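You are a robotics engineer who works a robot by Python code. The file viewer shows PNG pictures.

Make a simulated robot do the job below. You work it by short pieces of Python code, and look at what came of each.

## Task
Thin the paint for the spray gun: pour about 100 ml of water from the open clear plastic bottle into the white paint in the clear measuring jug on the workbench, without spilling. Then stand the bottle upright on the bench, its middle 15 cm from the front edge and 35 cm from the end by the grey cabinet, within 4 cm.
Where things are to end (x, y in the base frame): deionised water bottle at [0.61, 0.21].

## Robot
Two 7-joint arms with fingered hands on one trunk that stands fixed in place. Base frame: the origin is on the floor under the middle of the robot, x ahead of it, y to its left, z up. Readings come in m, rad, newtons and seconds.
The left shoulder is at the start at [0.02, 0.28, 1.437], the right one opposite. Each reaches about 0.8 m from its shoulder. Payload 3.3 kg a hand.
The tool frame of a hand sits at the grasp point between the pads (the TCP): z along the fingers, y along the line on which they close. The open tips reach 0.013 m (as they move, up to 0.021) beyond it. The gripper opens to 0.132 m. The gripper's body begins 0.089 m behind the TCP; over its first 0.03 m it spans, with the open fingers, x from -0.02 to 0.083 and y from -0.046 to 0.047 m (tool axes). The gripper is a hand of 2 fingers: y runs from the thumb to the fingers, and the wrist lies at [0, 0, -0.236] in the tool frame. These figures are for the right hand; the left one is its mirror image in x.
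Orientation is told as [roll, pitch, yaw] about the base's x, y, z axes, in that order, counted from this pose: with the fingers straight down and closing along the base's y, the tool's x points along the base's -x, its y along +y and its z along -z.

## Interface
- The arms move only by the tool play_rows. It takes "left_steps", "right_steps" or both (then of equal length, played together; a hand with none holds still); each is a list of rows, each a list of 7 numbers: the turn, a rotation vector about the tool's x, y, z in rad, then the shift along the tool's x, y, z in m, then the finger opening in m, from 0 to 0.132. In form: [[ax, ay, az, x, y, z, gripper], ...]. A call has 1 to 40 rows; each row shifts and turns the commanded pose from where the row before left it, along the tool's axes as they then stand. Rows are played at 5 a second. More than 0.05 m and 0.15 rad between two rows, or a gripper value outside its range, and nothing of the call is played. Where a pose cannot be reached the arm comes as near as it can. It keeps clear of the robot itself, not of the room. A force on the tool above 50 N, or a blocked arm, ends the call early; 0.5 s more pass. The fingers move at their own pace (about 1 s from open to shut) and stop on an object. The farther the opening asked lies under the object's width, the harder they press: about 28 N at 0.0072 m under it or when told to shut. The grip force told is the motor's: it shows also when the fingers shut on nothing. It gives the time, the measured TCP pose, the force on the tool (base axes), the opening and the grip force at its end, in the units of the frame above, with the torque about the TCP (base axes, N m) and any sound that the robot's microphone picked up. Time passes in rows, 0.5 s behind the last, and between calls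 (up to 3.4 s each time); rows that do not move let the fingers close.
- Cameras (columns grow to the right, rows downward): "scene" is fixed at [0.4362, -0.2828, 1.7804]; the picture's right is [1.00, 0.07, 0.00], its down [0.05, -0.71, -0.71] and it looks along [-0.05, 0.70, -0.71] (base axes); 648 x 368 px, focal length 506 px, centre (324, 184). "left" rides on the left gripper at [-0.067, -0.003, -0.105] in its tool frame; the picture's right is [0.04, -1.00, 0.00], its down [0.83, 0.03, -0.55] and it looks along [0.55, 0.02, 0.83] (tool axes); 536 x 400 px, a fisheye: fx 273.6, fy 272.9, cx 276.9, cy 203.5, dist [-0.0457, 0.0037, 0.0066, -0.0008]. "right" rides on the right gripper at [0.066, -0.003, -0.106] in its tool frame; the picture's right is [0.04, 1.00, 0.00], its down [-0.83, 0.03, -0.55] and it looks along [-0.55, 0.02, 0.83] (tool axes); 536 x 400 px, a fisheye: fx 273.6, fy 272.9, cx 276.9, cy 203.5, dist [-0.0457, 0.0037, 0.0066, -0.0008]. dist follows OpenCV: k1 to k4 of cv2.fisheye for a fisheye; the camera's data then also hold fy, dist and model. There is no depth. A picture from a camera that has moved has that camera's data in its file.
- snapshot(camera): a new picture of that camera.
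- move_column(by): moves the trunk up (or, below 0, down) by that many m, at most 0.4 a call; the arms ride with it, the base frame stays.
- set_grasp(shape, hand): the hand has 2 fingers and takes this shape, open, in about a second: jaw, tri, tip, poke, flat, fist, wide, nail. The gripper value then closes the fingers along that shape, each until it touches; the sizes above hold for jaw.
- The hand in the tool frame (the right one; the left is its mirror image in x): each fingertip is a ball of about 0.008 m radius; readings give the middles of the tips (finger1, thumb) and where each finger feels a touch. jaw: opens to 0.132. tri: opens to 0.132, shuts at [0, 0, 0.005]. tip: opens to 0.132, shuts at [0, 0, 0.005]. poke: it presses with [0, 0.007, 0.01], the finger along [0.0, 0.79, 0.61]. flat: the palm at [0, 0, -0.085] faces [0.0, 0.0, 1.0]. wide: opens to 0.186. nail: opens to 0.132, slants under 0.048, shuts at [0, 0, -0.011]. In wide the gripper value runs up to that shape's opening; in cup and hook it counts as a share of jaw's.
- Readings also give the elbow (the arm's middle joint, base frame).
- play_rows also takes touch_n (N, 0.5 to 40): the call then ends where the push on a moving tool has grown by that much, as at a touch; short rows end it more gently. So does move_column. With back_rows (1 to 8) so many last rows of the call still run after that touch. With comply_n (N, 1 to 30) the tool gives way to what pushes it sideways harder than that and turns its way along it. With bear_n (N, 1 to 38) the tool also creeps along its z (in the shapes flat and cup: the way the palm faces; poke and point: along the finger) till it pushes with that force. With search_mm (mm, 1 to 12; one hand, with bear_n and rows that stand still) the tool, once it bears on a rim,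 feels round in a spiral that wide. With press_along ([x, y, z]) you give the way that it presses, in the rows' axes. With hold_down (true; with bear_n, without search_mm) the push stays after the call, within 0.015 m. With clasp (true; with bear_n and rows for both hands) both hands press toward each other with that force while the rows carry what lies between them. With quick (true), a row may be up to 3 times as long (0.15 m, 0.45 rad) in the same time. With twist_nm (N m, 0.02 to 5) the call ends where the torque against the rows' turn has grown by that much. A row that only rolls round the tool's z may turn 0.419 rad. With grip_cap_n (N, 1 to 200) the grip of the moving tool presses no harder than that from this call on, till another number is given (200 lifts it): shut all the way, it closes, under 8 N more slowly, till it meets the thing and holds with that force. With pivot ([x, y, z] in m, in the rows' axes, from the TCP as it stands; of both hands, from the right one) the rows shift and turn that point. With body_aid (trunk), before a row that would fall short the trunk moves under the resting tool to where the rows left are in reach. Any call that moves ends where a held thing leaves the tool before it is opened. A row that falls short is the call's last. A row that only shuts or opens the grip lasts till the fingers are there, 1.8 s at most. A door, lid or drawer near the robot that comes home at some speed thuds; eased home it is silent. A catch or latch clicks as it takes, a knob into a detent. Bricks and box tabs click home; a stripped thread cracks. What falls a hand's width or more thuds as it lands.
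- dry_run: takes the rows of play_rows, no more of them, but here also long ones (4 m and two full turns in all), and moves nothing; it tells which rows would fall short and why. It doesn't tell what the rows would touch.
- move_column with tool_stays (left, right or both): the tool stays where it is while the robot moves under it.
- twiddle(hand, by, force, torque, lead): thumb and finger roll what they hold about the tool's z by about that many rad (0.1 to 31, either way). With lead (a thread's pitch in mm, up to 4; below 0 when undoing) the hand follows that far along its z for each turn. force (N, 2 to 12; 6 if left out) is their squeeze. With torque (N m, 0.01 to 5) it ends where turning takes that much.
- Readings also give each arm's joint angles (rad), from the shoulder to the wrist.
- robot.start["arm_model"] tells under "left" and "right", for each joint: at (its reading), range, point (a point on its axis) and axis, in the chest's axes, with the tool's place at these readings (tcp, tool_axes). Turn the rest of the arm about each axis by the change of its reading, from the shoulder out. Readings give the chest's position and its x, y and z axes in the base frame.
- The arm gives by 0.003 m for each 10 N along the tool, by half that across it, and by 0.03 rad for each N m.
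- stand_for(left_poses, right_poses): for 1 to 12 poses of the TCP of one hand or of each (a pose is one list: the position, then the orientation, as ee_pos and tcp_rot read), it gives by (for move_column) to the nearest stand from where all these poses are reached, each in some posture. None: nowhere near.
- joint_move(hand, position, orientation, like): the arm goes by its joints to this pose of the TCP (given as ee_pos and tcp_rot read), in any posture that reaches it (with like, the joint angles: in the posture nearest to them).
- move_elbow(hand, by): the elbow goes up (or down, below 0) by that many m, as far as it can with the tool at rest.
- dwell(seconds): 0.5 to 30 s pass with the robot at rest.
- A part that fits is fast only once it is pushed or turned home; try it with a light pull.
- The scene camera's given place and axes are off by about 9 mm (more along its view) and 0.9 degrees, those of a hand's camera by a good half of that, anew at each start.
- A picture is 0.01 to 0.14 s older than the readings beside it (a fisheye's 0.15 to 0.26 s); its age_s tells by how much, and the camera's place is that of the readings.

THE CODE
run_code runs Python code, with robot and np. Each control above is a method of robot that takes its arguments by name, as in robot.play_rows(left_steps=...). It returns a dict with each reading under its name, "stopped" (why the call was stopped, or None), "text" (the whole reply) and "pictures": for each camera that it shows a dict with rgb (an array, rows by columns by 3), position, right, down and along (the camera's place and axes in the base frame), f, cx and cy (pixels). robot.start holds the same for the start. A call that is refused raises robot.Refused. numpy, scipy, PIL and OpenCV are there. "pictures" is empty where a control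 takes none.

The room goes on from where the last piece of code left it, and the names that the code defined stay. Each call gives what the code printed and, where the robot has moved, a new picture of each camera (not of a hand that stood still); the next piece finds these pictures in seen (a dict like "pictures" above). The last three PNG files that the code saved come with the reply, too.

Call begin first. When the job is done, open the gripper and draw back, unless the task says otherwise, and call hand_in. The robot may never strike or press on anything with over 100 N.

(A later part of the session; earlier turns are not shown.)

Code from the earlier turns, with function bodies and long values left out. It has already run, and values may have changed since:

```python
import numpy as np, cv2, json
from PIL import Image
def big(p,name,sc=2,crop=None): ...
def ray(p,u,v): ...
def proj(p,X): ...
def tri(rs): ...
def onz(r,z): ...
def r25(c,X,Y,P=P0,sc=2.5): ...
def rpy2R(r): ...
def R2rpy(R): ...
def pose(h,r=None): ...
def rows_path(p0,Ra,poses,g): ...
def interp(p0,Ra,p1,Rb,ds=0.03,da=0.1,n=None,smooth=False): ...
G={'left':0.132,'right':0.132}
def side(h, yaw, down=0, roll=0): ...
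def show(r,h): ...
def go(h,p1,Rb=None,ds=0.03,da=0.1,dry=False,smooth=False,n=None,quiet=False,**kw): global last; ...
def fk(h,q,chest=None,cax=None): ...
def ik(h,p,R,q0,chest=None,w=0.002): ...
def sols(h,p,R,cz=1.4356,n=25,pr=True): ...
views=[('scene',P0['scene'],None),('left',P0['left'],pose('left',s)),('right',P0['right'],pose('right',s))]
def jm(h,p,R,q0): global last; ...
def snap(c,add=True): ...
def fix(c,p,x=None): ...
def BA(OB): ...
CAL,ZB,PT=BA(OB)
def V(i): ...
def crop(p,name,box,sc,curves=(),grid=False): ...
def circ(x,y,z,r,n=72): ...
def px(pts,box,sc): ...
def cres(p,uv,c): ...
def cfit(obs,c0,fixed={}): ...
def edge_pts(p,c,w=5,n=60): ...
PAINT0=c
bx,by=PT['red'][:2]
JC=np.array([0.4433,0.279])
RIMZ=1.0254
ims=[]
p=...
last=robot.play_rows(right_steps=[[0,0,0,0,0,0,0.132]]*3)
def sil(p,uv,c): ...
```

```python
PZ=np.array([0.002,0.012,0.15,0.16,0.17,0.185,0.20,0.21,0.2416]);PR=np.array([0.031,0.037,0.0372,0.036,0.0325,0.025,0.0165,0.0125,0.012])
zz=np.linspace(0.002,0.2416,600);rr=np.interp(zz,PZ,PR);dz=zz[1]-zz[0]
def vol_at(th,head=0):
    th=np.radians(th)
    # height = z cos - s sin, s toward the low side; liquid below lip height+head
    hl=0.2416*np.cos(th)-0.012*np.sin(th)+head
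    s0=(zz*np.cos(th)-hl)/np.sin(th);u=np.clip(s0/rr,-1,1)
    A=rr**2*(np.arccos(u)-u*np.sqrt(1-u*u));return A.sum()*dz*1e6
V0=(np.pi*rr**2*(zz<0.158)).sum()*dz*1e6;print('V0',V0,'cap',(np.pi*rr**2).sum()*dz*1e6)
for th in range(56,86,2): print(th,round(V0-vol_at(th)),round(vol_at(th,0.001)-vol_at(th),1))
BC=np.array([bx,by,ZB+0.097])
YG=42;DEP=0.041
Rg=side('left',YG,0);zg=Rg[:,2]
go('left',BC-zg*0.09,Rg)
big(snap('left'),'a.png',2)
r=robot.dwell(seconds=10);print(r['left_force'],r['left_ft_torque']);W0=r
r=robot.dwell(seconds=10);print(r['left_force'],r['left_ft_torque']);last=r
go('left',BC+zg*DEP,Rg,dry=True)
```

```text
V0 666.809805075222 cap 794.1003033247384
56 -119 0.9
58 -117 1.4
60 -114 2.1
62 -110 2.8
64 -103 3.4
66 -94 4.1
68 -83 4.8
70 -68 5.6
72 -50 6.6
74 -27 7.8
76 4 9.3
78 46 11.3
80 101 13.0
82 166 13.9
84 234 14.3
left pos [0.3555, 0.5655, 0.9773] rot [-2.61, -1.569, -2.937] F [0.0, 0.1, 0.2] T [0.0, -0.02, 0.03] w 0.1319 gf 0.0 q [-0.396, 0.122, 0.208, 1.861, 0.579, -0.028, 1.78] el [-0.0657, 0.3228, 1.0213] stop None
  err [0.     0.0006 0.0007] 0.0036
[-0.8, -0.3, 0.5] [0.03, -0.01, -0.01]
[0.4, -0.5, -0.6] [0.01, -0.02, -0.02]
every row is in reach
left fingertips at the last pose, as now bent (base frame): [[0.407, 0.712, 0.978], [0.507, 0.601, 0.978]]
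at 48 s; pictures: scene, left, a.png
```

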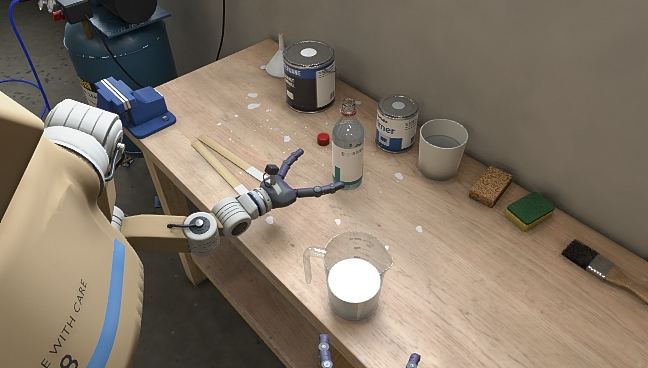

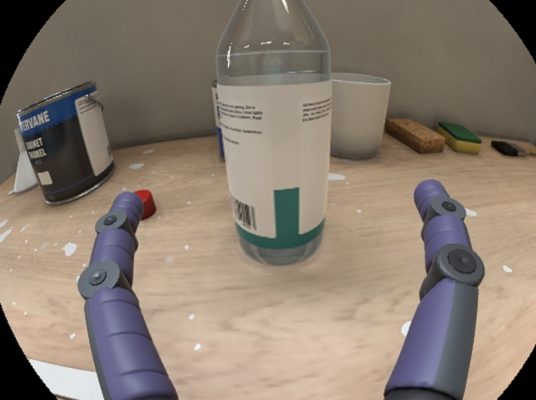

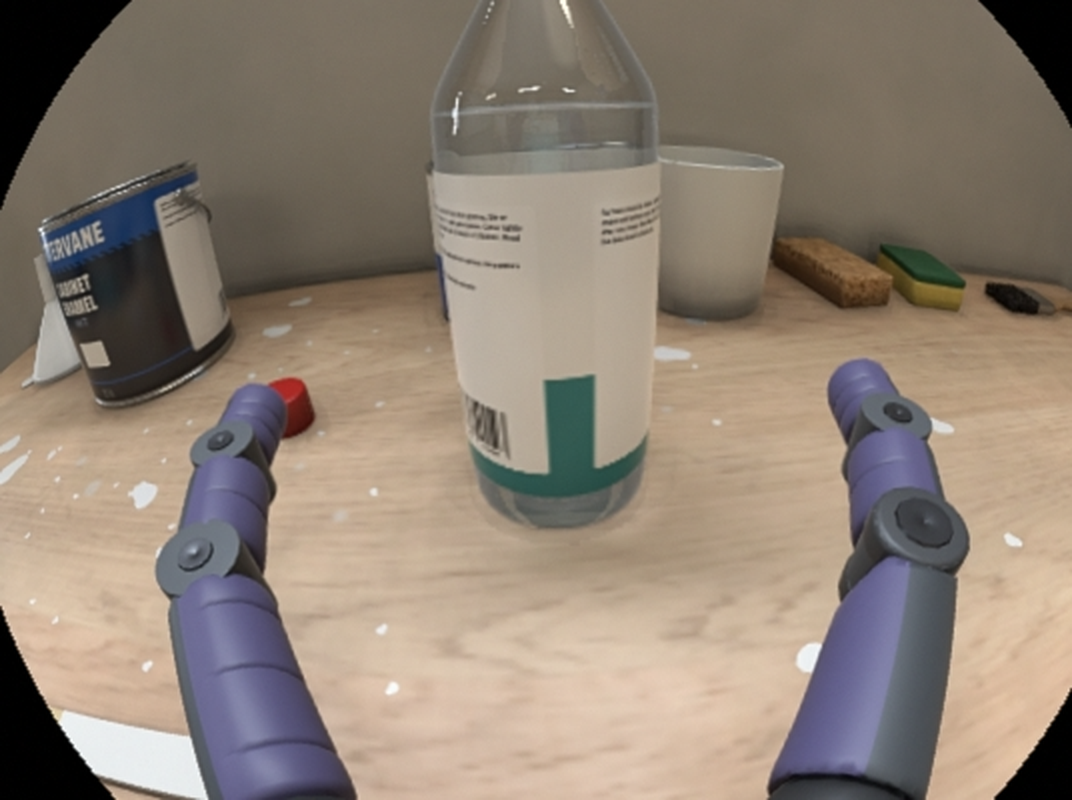

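```python
go('left',BC+zg*0.02,Rg,ds=0.012,smooth=True)
p=fix('left',snap('left'))
crop(p,'a.png',(0,0,536,400),2.4,[(circ(bx,by,ZB+z,0.0387,120),(255,0,0)) for z in (0.024,0.097,0.14)])
```

```text
left pos [0.4382, 0.6413, 0.9776] rot [-2.473, -1.57, -3.073] F [-0.3, -0.6, -0.7] T [-0.01, -0.03, 0.0] w 0.1319 gf 0.1 q [-0.087, 0.284, 0.283, 1.504, 0.45, -0.059, 1.876] el [0.0242, 0.3734, 1.0201] stop None
  err [0.001  0.0028 0.001 ] 0.0042
at 52 s; pictures: scene, left, a.png
```

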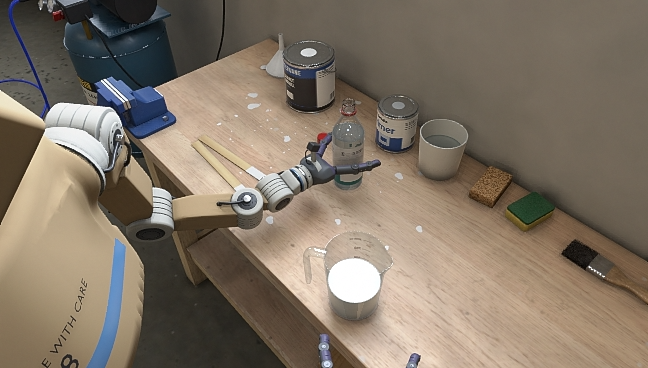

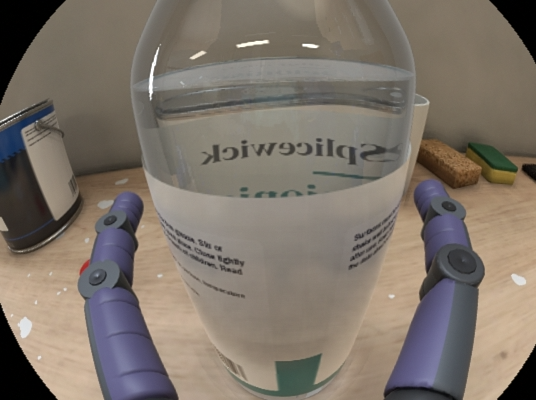

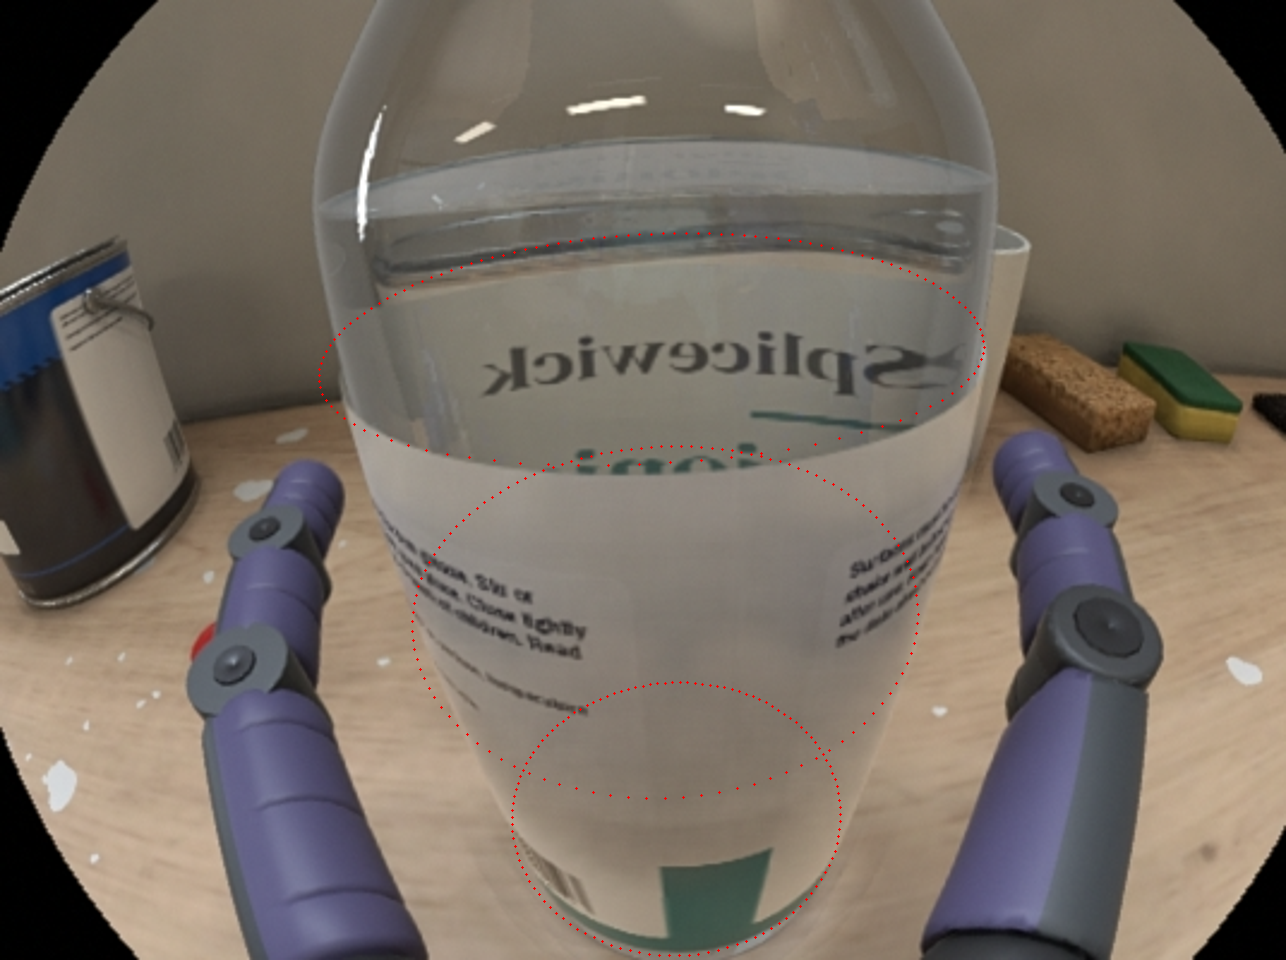

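```python
L_up0=p
BC2=BC-Rg[:,1]*0.0008
go('left',BC2+zg*0.037,Rg,ds=0.004)
L_pre=fix('left',snap('left'))
rows=[[0,0,0,0,0,0,g] for g in (0.115,0.1,0.088,0.078,0.07,0.064,0.058,0.052,0.046,0.04,0.03,0.02,0.02,0.02)]
last=robot.play_rows(left_steps=rows,grip_cap_n=20);G['left']=0.02
print(last['text'])
```

```text
left pos [0.4498, 0.6467, 0.9777] rot [2.323, -1.565, -1.594] F [0.8, -0.3, -0.4] T [0.0, 0.0, 0.02] w 0.1319 gf 0.0 q [-0.044, 0.302, 0.279, 1.442, 0.433, -0.037, 1.881] el [0.0362, 0.3727, 1.0206] stop None
  err [-0.0006 -0.0026  0.0011] 0.0071
clock: 58.7
left_ee_pos: [0.4514, 0.646, 0.979]
left_tcp_rot: [2.343, -1.565, -1.612]
left_force: [2.5, 1.5, 0.8]
left_mean force: [0.27, 0.13, 0.13]
left_ft_torque: [-0.01, -0.07, 0.02]
left_gripper_width: 0.0399
left_grasp_force: 20.3
left_shape: jaw
left_fingertips: [[-0.0006, 0.0254, 0.0029], [-0.0009, -0.0245, 0.0032]]
left_touch: [[-0.0001, 0.0261, -0.0041], [0.0006, -0.0275, -0.0187]]
left_joint angles: [-0.042, 0.302, 0.279, 1.442, 0.433, -0.038, 1.881]
left_elbow: [0.0362, 0.3727, 1.0206]
right_ee_pos: [0.4695, 0.1004, 1.008]
right_tcp_rot: [-0.037, 1.393, -1.784]
right_force: [0.1, 1.0, 0.1]
right_mean force: [0.13, -0.12, 0.02]
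right_ft_torque: [-0.01, 0.0, -0.01]
right_gripper_width: 0.1314
right_grasp_force: 0.0
right_shape: jaw
right_fingertips: [[-0.0008, 0.0741, 0.0054], [0.0001, -0.0756, 0.0038]]
right_joint angles: [0.705, 0.019, -0.534, 0.997, -0.981, 0.089, 1.803]
right_elbow: [0.2285, -0.2706, 1.0891]
left joints allow a turn about the tool's z of: [5.76, -2.618]
trunk travel left (down, up): [-0.578, 0.183]
chest position: [0.0069, 0.0014, 1.2967]
chest axes: [[0.9999, 0.0, -0.0103], [0.0, 1.0, -0.0014], [0.0103, 0.0014, 0.9999]]
at 59 s; pictures: scene, left
```

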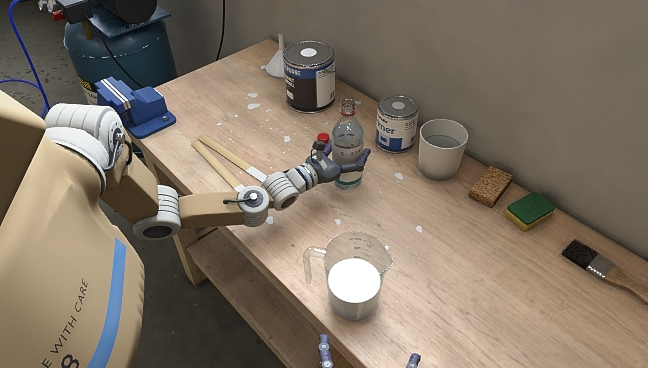

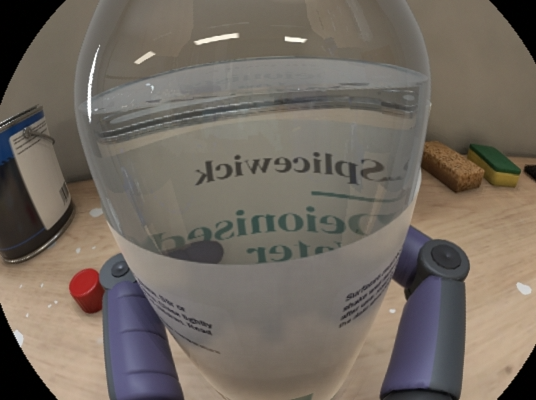

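```python
last=robot.dwell(seconds=2);show(last,'left');print(last['left_touch'],last['left_fingertips'])
ps=fix('scene',snap('scene',False));pl=fix('left',snap('left',False));pr_=fix('right',snap('right',False))
Image.fromarray(np.hstack([crop(V(5),None,(300,90,390,200),7),crop(ps,None,(300,90,390,200),7)])).save('a.png')
Image.fromarray(np.hstack([crop(V(10),None,(170,0,260,110),7),crop(pr_,None,(170,0,260,110),7)])).save('b.png')
Image.fromarray(np.hstack([crop(L_pre,None,(0,0,536,400),1.5),crop(pl,None,(0,0,536,400),1.5)])).save('c.png')
```

```text
left pos [0.4514, 0.646, 0.979] rot [2.315, -1.565, -1.588] F [2.3, 0.9, 1.9] T [-0.03, -0.03, 0.01] w 0.0399 gf 19.9 q [-0.042, 0.302, 0.279, 1.442, 0.433, -0.038, 1.881] el [0.0362, 0.3727, 1.0206] stop None
[[0.0001, 0.0257, -0.0036], [-0.0006, -0.0275, -0.0193]] [[-0.0006, 0.0254, 0.0029], [-0.0009, -0.0245, 0.0032]]
at 61 s; pictures: scene, a.png, b.png, c.png
```

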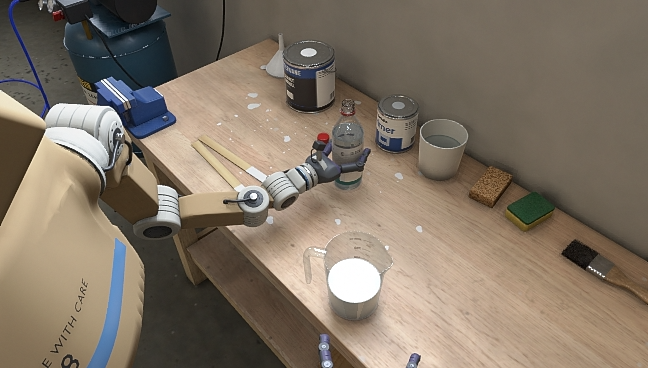

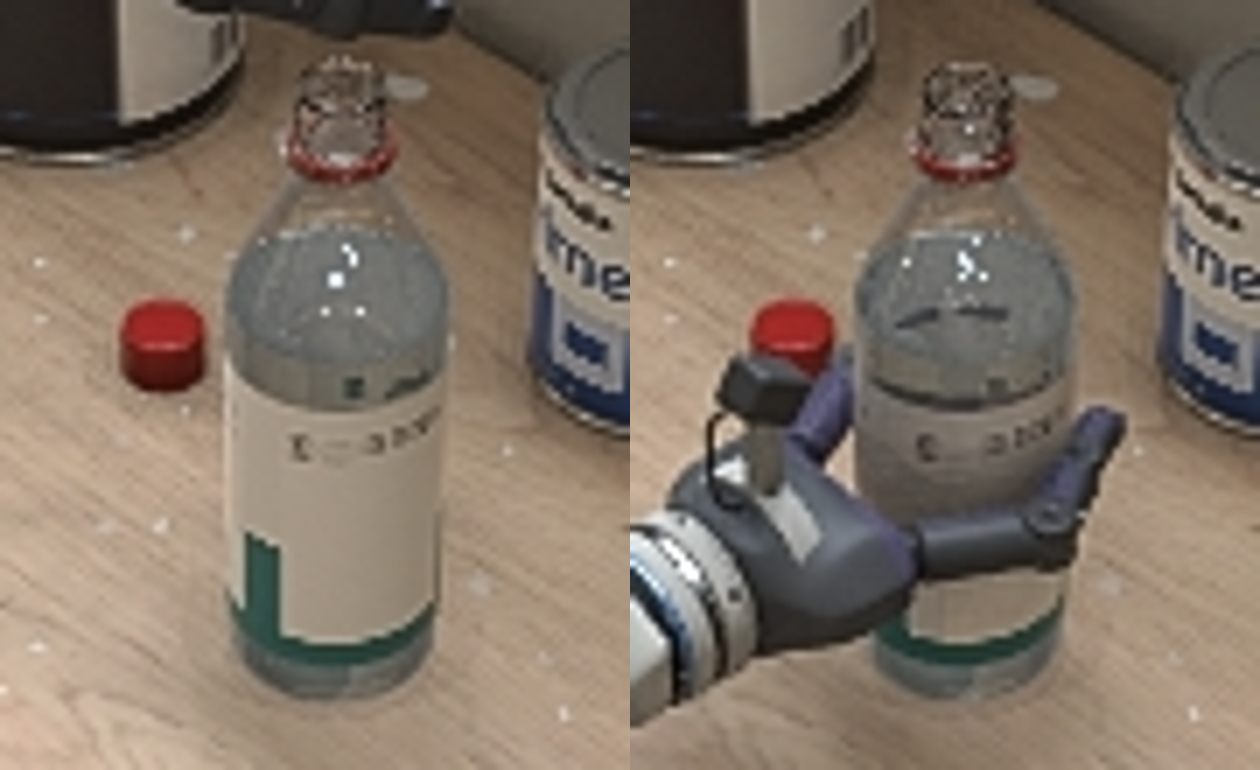

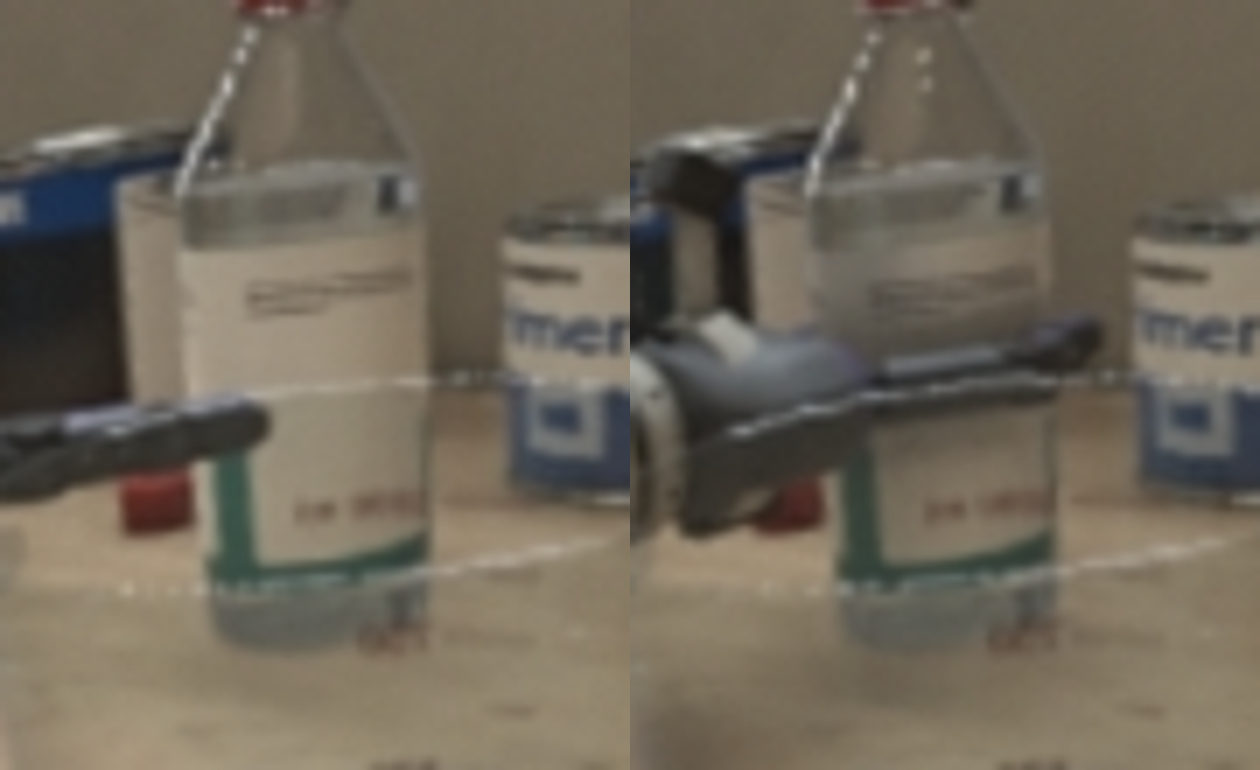

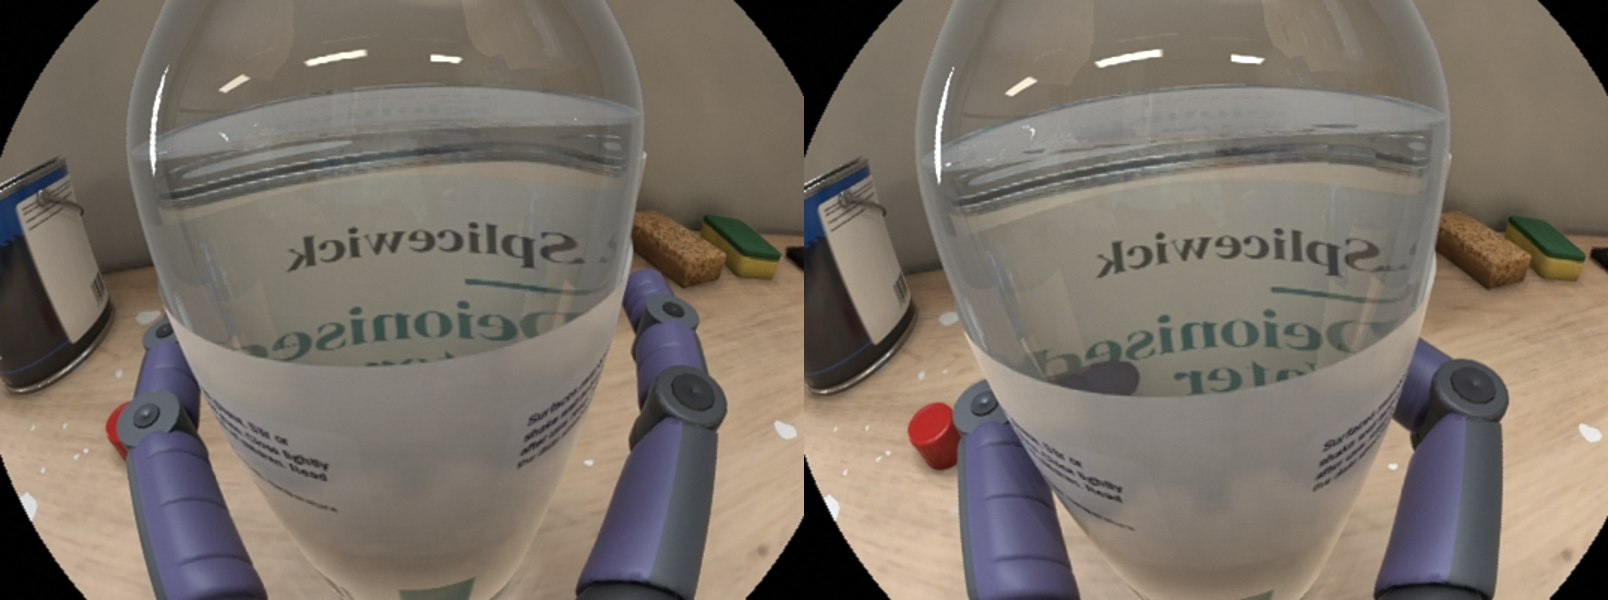

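```python
L_g=pl;pg,Rgm=pose('left')
go('left',pg+[0,0,0.03],Rg,ds=0.005,smooth=True)
last=robot.dwell(seconds=2);show(last,'left');print(last['left_touch'],last['left_fingertips'])
pl=fix('left',snap('left',False))
Image.fromarray(np.hstack([crop(L_g,None,(0,0,536,400),1.5),crop(pl,None,(0,0,536,400),1.5)])).save('c.png')
```

```text
left pos [0.4494, 0.6488, 1.0085] rot [-1.521, -1.568, 2.257] F [0.5, -0.1, -7.1] T [0.16, -0.24, -0.01] w 0.0333 gf 20.2 q [-0.068, 0.325, 0.288, 1.573, 0.438, -0.159, 1.866] el [0.028, 0.3806, 1.0228] stop None
  err [-0.002   0.0028 -0.0005] 0.0041
left pos [0.4494, 0.6489, 1.0086] rot [-1.706, -1.568, 2.443] F [-0.1, 0.4, -7.1] T [0.14, -0.18, -0.05] w 0.0333 gf 19.9 q [-0.068, 0.325, 0.288, 1.573, 0.44, -0.159, 1.866] el [0.028, 0.3806, 1.0228] stop None
[[-0.0003, 0.0354, -0.0542], [0.0003, -0.0259, -0.021]] [[0.0002, 0.0166, 0.0011], [0.0003, -0.0194, 0.0025]]
at 65 s; pictures: scene, left, c.png
```

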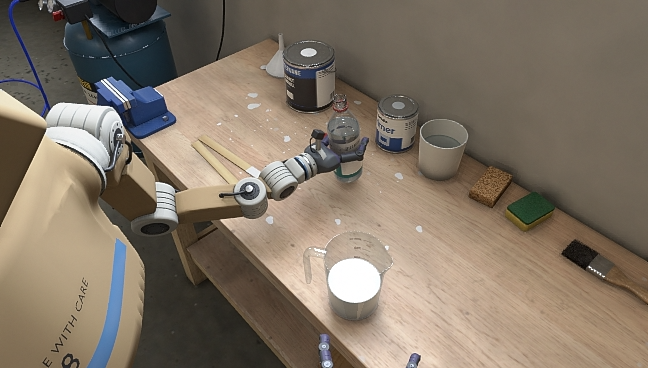

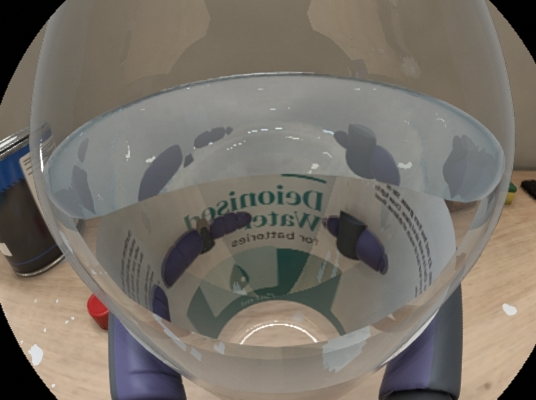

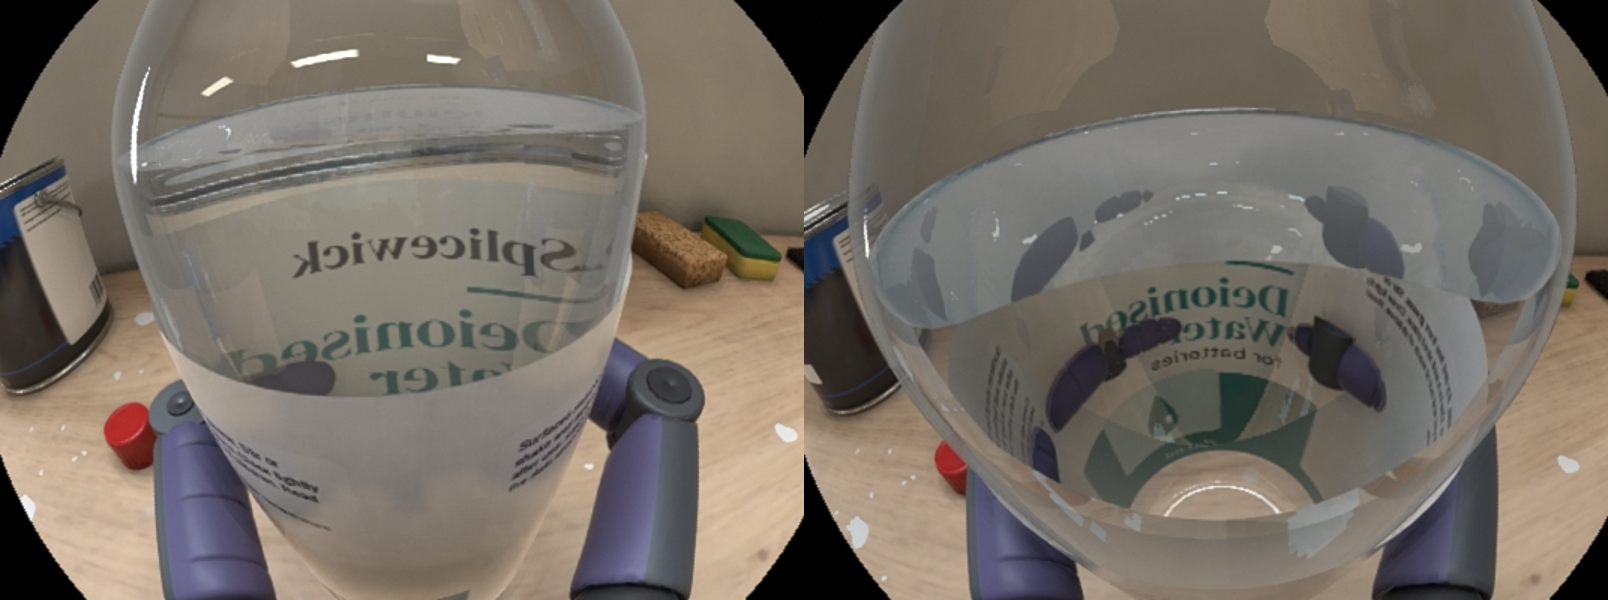

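```python
last=robot.dwell(seconds=3);show(last,'left');print(last['left_touch'],last['left_fingertips'])
ps2=fix('scene',snap('scene',False));pl2=fix('left',snap('left',False));pr2=fix('right',snap('right',False))
Image.fromarray(np.hstack([crop(ps,None,(300,85,390,200),7),crop(ps2,None,(300,85,390,200),7)])).save('a.png')
Image.fromarray(np.hstack([crop(pr_,None,(160,0,250,110),7),crop(pr2,None,(160,0,250,110),7)])).save('b.png')
Image.fromarray(np.hstack([crop(pl,None,(0,0,536,400),1.5),crop(pl2,None,(0,0,536,400),1.5)])).save('c.png')
```

```text
left pos [0.4494, 0.6489, 1.0086] rot [-1.711, -1.567, 2.447] F [0.1, -1.0, -6.5] T [0.19, -0.21, 0.05] w 0.0334 gf 20.2 q [-0.068, 0.325, 0.288, 1.573, 0.44, -0.159, 1.866] el [0.028, 0.3806, 1.0228] stop None
[[-0.0005, 0.0352, -0.0545], [-0.0001, -0.026, -0.0208]] [[0.0002, 0.0166, 0.0011], [-0.0005, -0.019, 0.0008]]
at 68 s; pictures: scene, a.png, b.png, c.png
```

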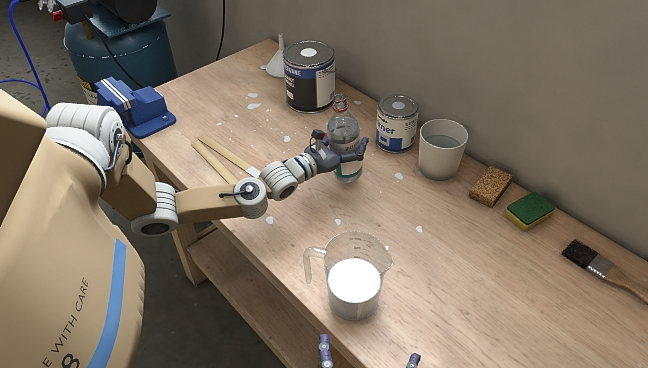

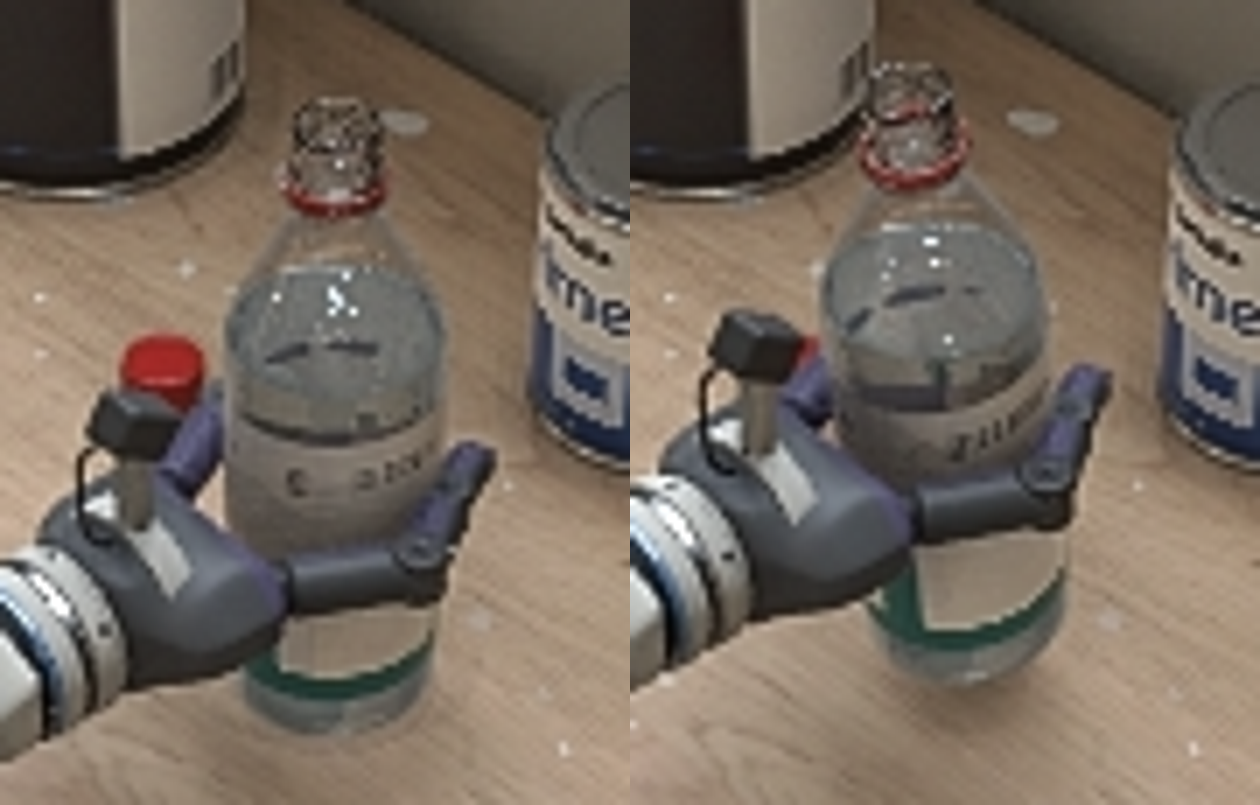

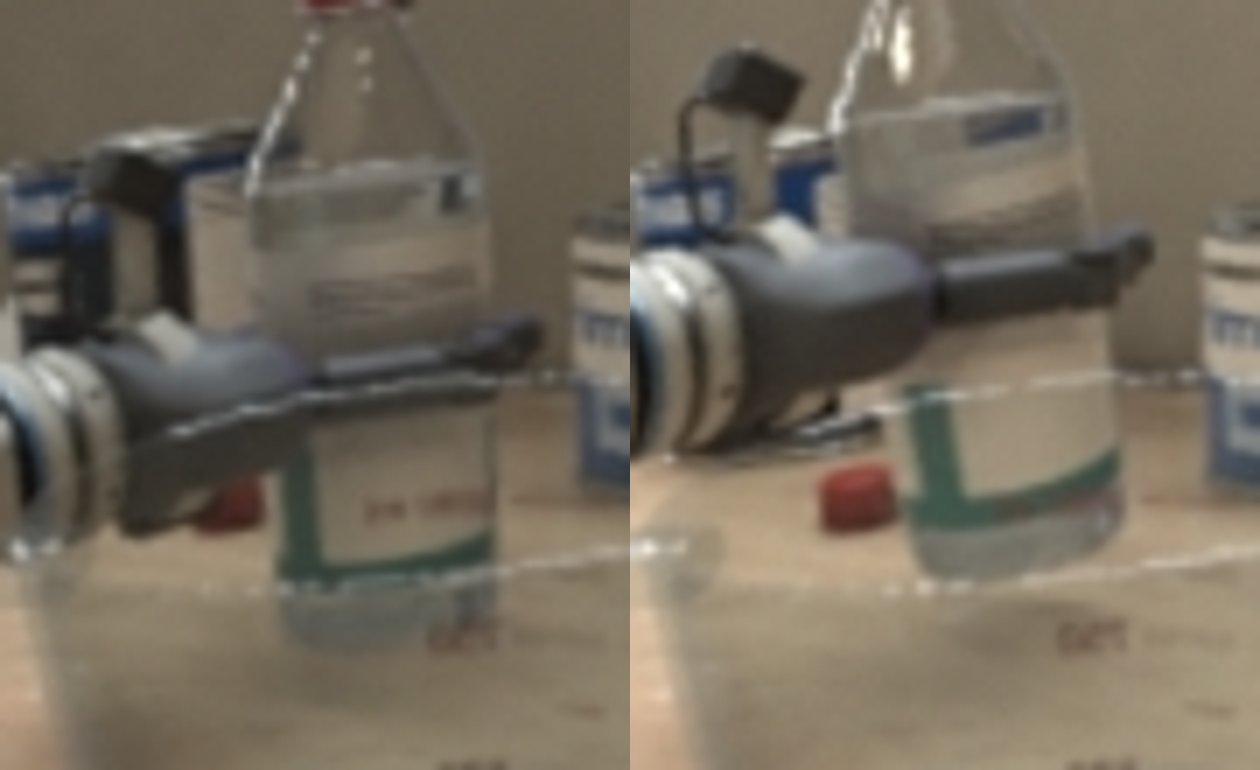

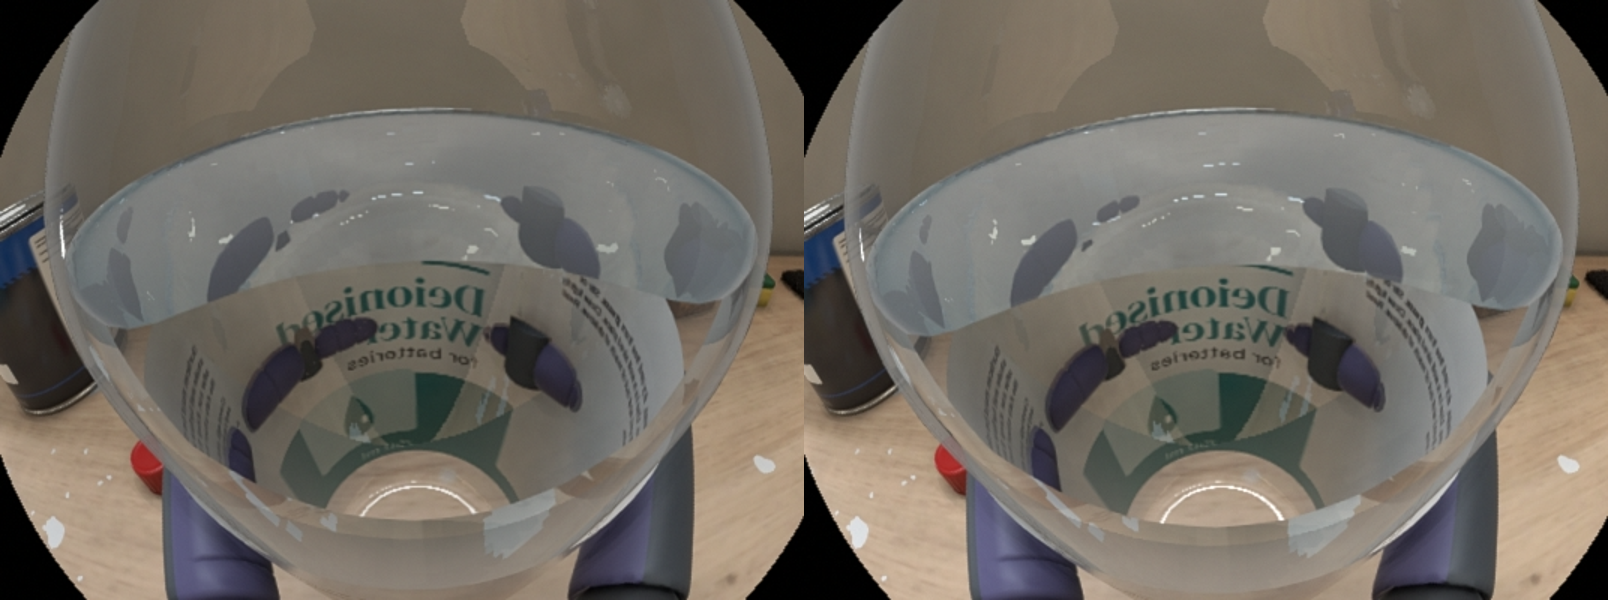

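```python
last=robot.play_rows(left_steps=[[0,0,0,0,0,0,0.01]]*4,grip_cap_n=28);G['left']=0.01
show(last,'left');print(last['left_touch'],list(last['pictures']))
go('left',pose('left')[0]+[0,0,0.02],side('left',YG,-6),ds=0.005,da=0.02,smooth=True)
def cam_pose(h,campos,yaw,down):
    R=side(h,yaw,down);off=np.array([0.066,-0.003,-0.106]) if h=='right' else np.array([-0.067,-0.003,-0.105])
    return np.array(campos)-R@off,R
a=np.radians(62);cp=[JC[0]-0.25*np.cos(a),JC[1]-0.25*np.sin(a),1.085]
pR,RR=cam_pose('right',cp,62,-8);print(pR)
go('right',pR,RR,dry=True)
```

```text
left pos [0.4494, 0.6489, 1.0086] rot [-1.762, -1.567, 2.499] F [0.3, 0.8, -6.7] T [0.16, -0.24, 0.0] w 0.034 gf 27.9 q [-0.068, 0.325, 0.288, 1.571, 0.44, -0.159, 1.866] el [0.028, 0.3806, 1.0228] stop None
[[0.0, 0.0365, -0.0543], [-0.0007, -0.0249, -0.0214]] []
left pos [0.4502, 0.6476, 1.0282] rot [3.128, -1.47, -2.399] F [0.2, 0.4, -6.0] T [0.17, -0.2, 0.01] w 0.0342 gf 27.9 q [-0.058, 0.321, 0.284, 1.546, 0.461, -0.044, 1.862] el [0.0304, 0.3796, 1.022] stop None
  err [ 0.0008 -0.0013 -0.0004] 0.0058
[0.3822 0.1576 1.0344]
every row is in reach
right fingertips at the last pose, as now bent (base frame): [[0.45, 0.127, 1.036], [0.317, 0.195, 1.035]]
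at 71 s; pictures: scene, left
```

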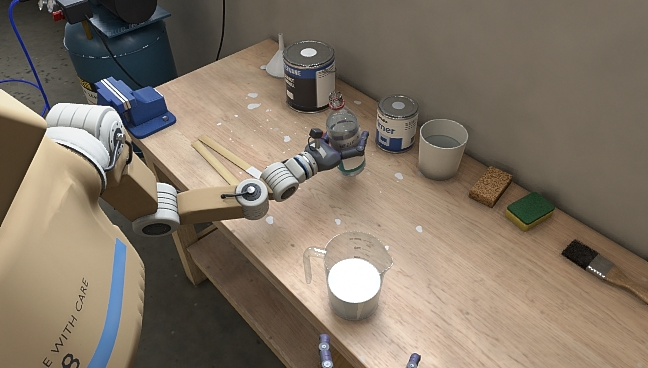

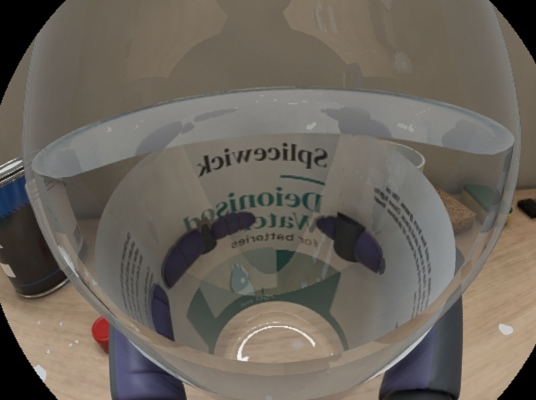

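```python
go('left',pose('left')[0],side('left',YG,8),ds=0.005,da=0.04,smooth=True)
go('right',pR,RR,ds=0.02,smooth=True)
last=robot.dwell(seconds=1)
ps2=fix('scene',snap('scene',False));pl2=fix('left',snap('left',False));pr2=fix('right',snap('right',False))
crop(ps2,'a.png',(300,75,390,200),8)
crop(pr2,'b.png',(130,0,330,260),4)
```

```text
left pos [0.4498, 0.6475, 1.0287] rot [-0.011, -1.432, 0.746] F [0.1, 1.0, -5.9] T [0.16, -0.21, -0.01] w 0.0336 gf 28.2 q [-0.079, 0.379, 0.309, 1.745, 0.393, -0.478, 1.854] el [0.0277, 0.3967, 1.0267] stop None
  err [-0.0004 -0.0001  0.0005] 0.0027
right pos [0.3832, 0.158, 1.0356] rot [3.12, 1.437, 1.065] F [0.9, 0.1, 0.7] T [-0.03, 0.01, -0.02] w 0.1314 gf 0.0 q [0.105, -0.133, -0.578, 1.482, -0.504, 0.052, 1.55] el [0.0734, -0.2258, 1.0112] stop None
  err [0.001  0.0004 0.0012] 0.0078
at 77 s; pictures: scene, right, left, a.png, b.png
```

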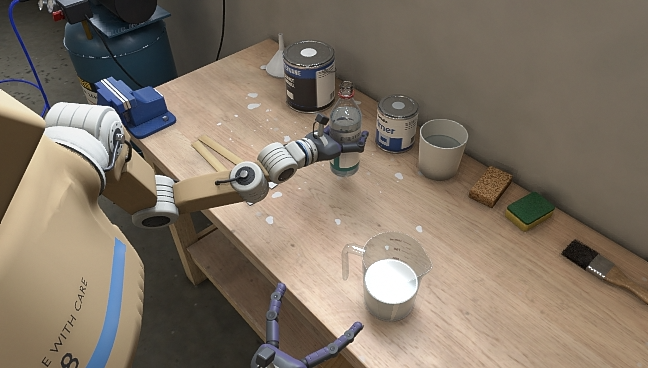

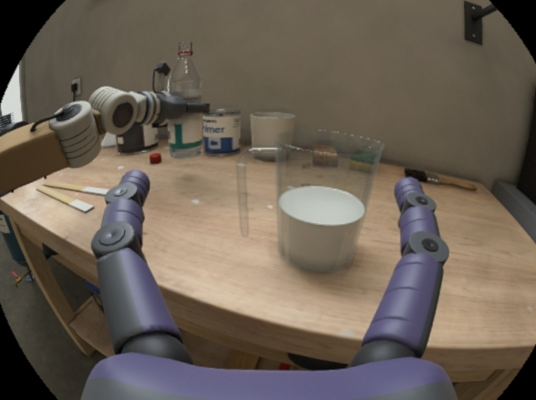

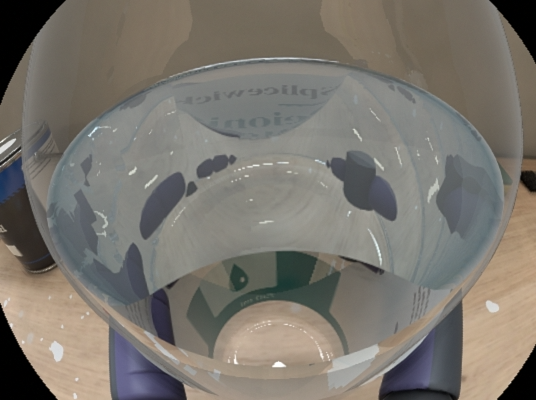

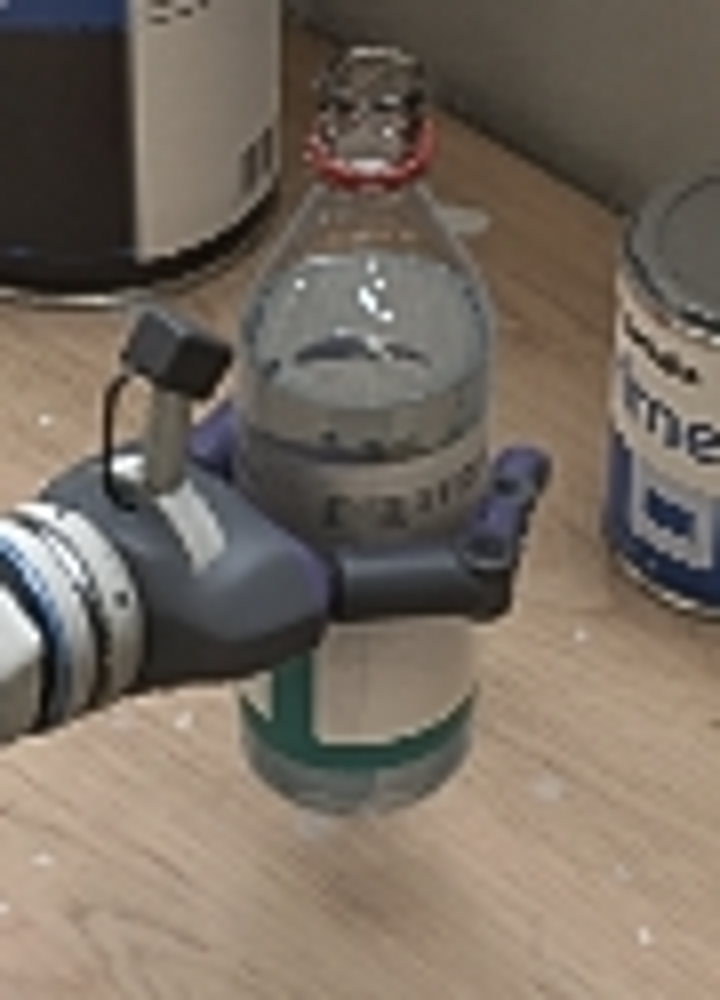

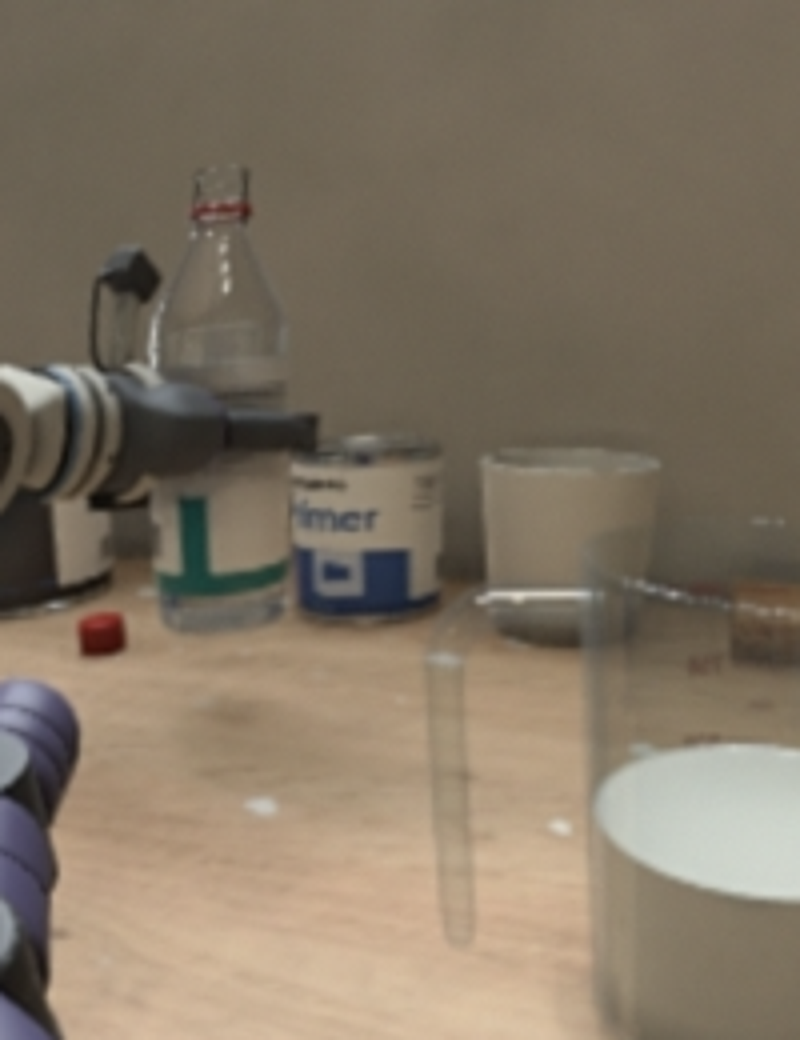

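```python
last=robot.dwell(seconds=3);print(last['text'])
ps3=fix('scene',snap('scene',False));pr3=fix('right',snap('right',False))
c=np.array([0.517,0.28,0.9509,0.0515])
for w in (8,5,3,3):
    c,e=cfit([(q,edge_pts(q,c,w)) for q in (ps3,pr3)],c);print('paint',c,e)
PAINT1=c
d=np.abs(ps3['rgb'].astype(int)-V(5)['rgb'].astype(int)).max(2)
Image.fromarray(np.clip(d*3,0,255).astype(np.uint8)).resize((1296,736)).save('a.png')
crop(ps3,'b.png',(280,210,460,350),6,[(circ(c[0],c[1],RIMZ,0.059),(255,0,0)),(circ(*c),(0,0,255)),(circ(0.61,0.21,ZB,0.039),(0,255,0))])
crop(pr3,'c.png',(220,110,410,290),5,[(circ(c[0],c[1],RIMZ,0.059),(255,0,0)),(circ(*c),(0,0,255))])
```

```text
clock: 79.9
left_ee_pos: [0.4499, 0.6482, 1.0267]
left_tcp_rot: [-0.008, -1.434, 0.747]
left_force: [0.9, -0.1, -5.9]
left_mean force: [0.14, -0.02, -6.77]
left_ft_torque: [0.18, -0.25, 0.01]
left_gripper_width: 0.0336
left_grasp_force: 27.9
left_shape: jaw
left_fingertips: [[0.0003, 0.0145, 0.0005], [0.0006, -0.0176, 0.0004]]
left_touch: [[-0.0004, 0.0352, -0.0535], [-0.0007, -0.0258, -0.0213]]
left_joint angles: [-0.075, 0.379, 0.307, 1.742, 0.394, -0.478, 1.852]
left_elbow: [0.0277, 0.3967, 1.0267]
right_ee_pos: [0.3832, 0.1582, 1.0358]
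right_tcp_rot: [3.12, 1.436, 1.068]
right_force: [1.0, -0.4, -0.2]
right_mean force: [0.02, -0.03, -0.07]
right_ft_torque: [0.03, 0.06, -0.03]
right_gripper_width: 0.1314
right_grasp_force: 0.0
right_shape: jaw
right_fingertips: [[-0.0008, 0.0741, 0.0054], [0.0001, -0.0756, 0.0038]]
right_joint angles: [0.106, -0.133, -0.578, 1.482, -0.506, 0.054, 1.55]
right_elbow: [0.0734, -0.2258, 1.0112]
trunk travel left (down, up): [-0.578, 0.183]
chest position: [0.0036, 0.0033, 1.2973]
chest axes: [[1.0, 0.0, -0.0095], [0.0, 1.0, -0.0026], [0.0095, 0.0026, 1.0]]
paint [0.5139 0.2804 0.95   0.0518] 0.55
paint [0.514  0.2805 0.9499 0.0519] 0.57
paint [0.5139 0.2804 0.9499 0.0518] 0.42
paint [0.5139 0.2804 0.9499 0.0518] 0.42
at 80 s; pictures: scene, a.png, b.png, c.png
```

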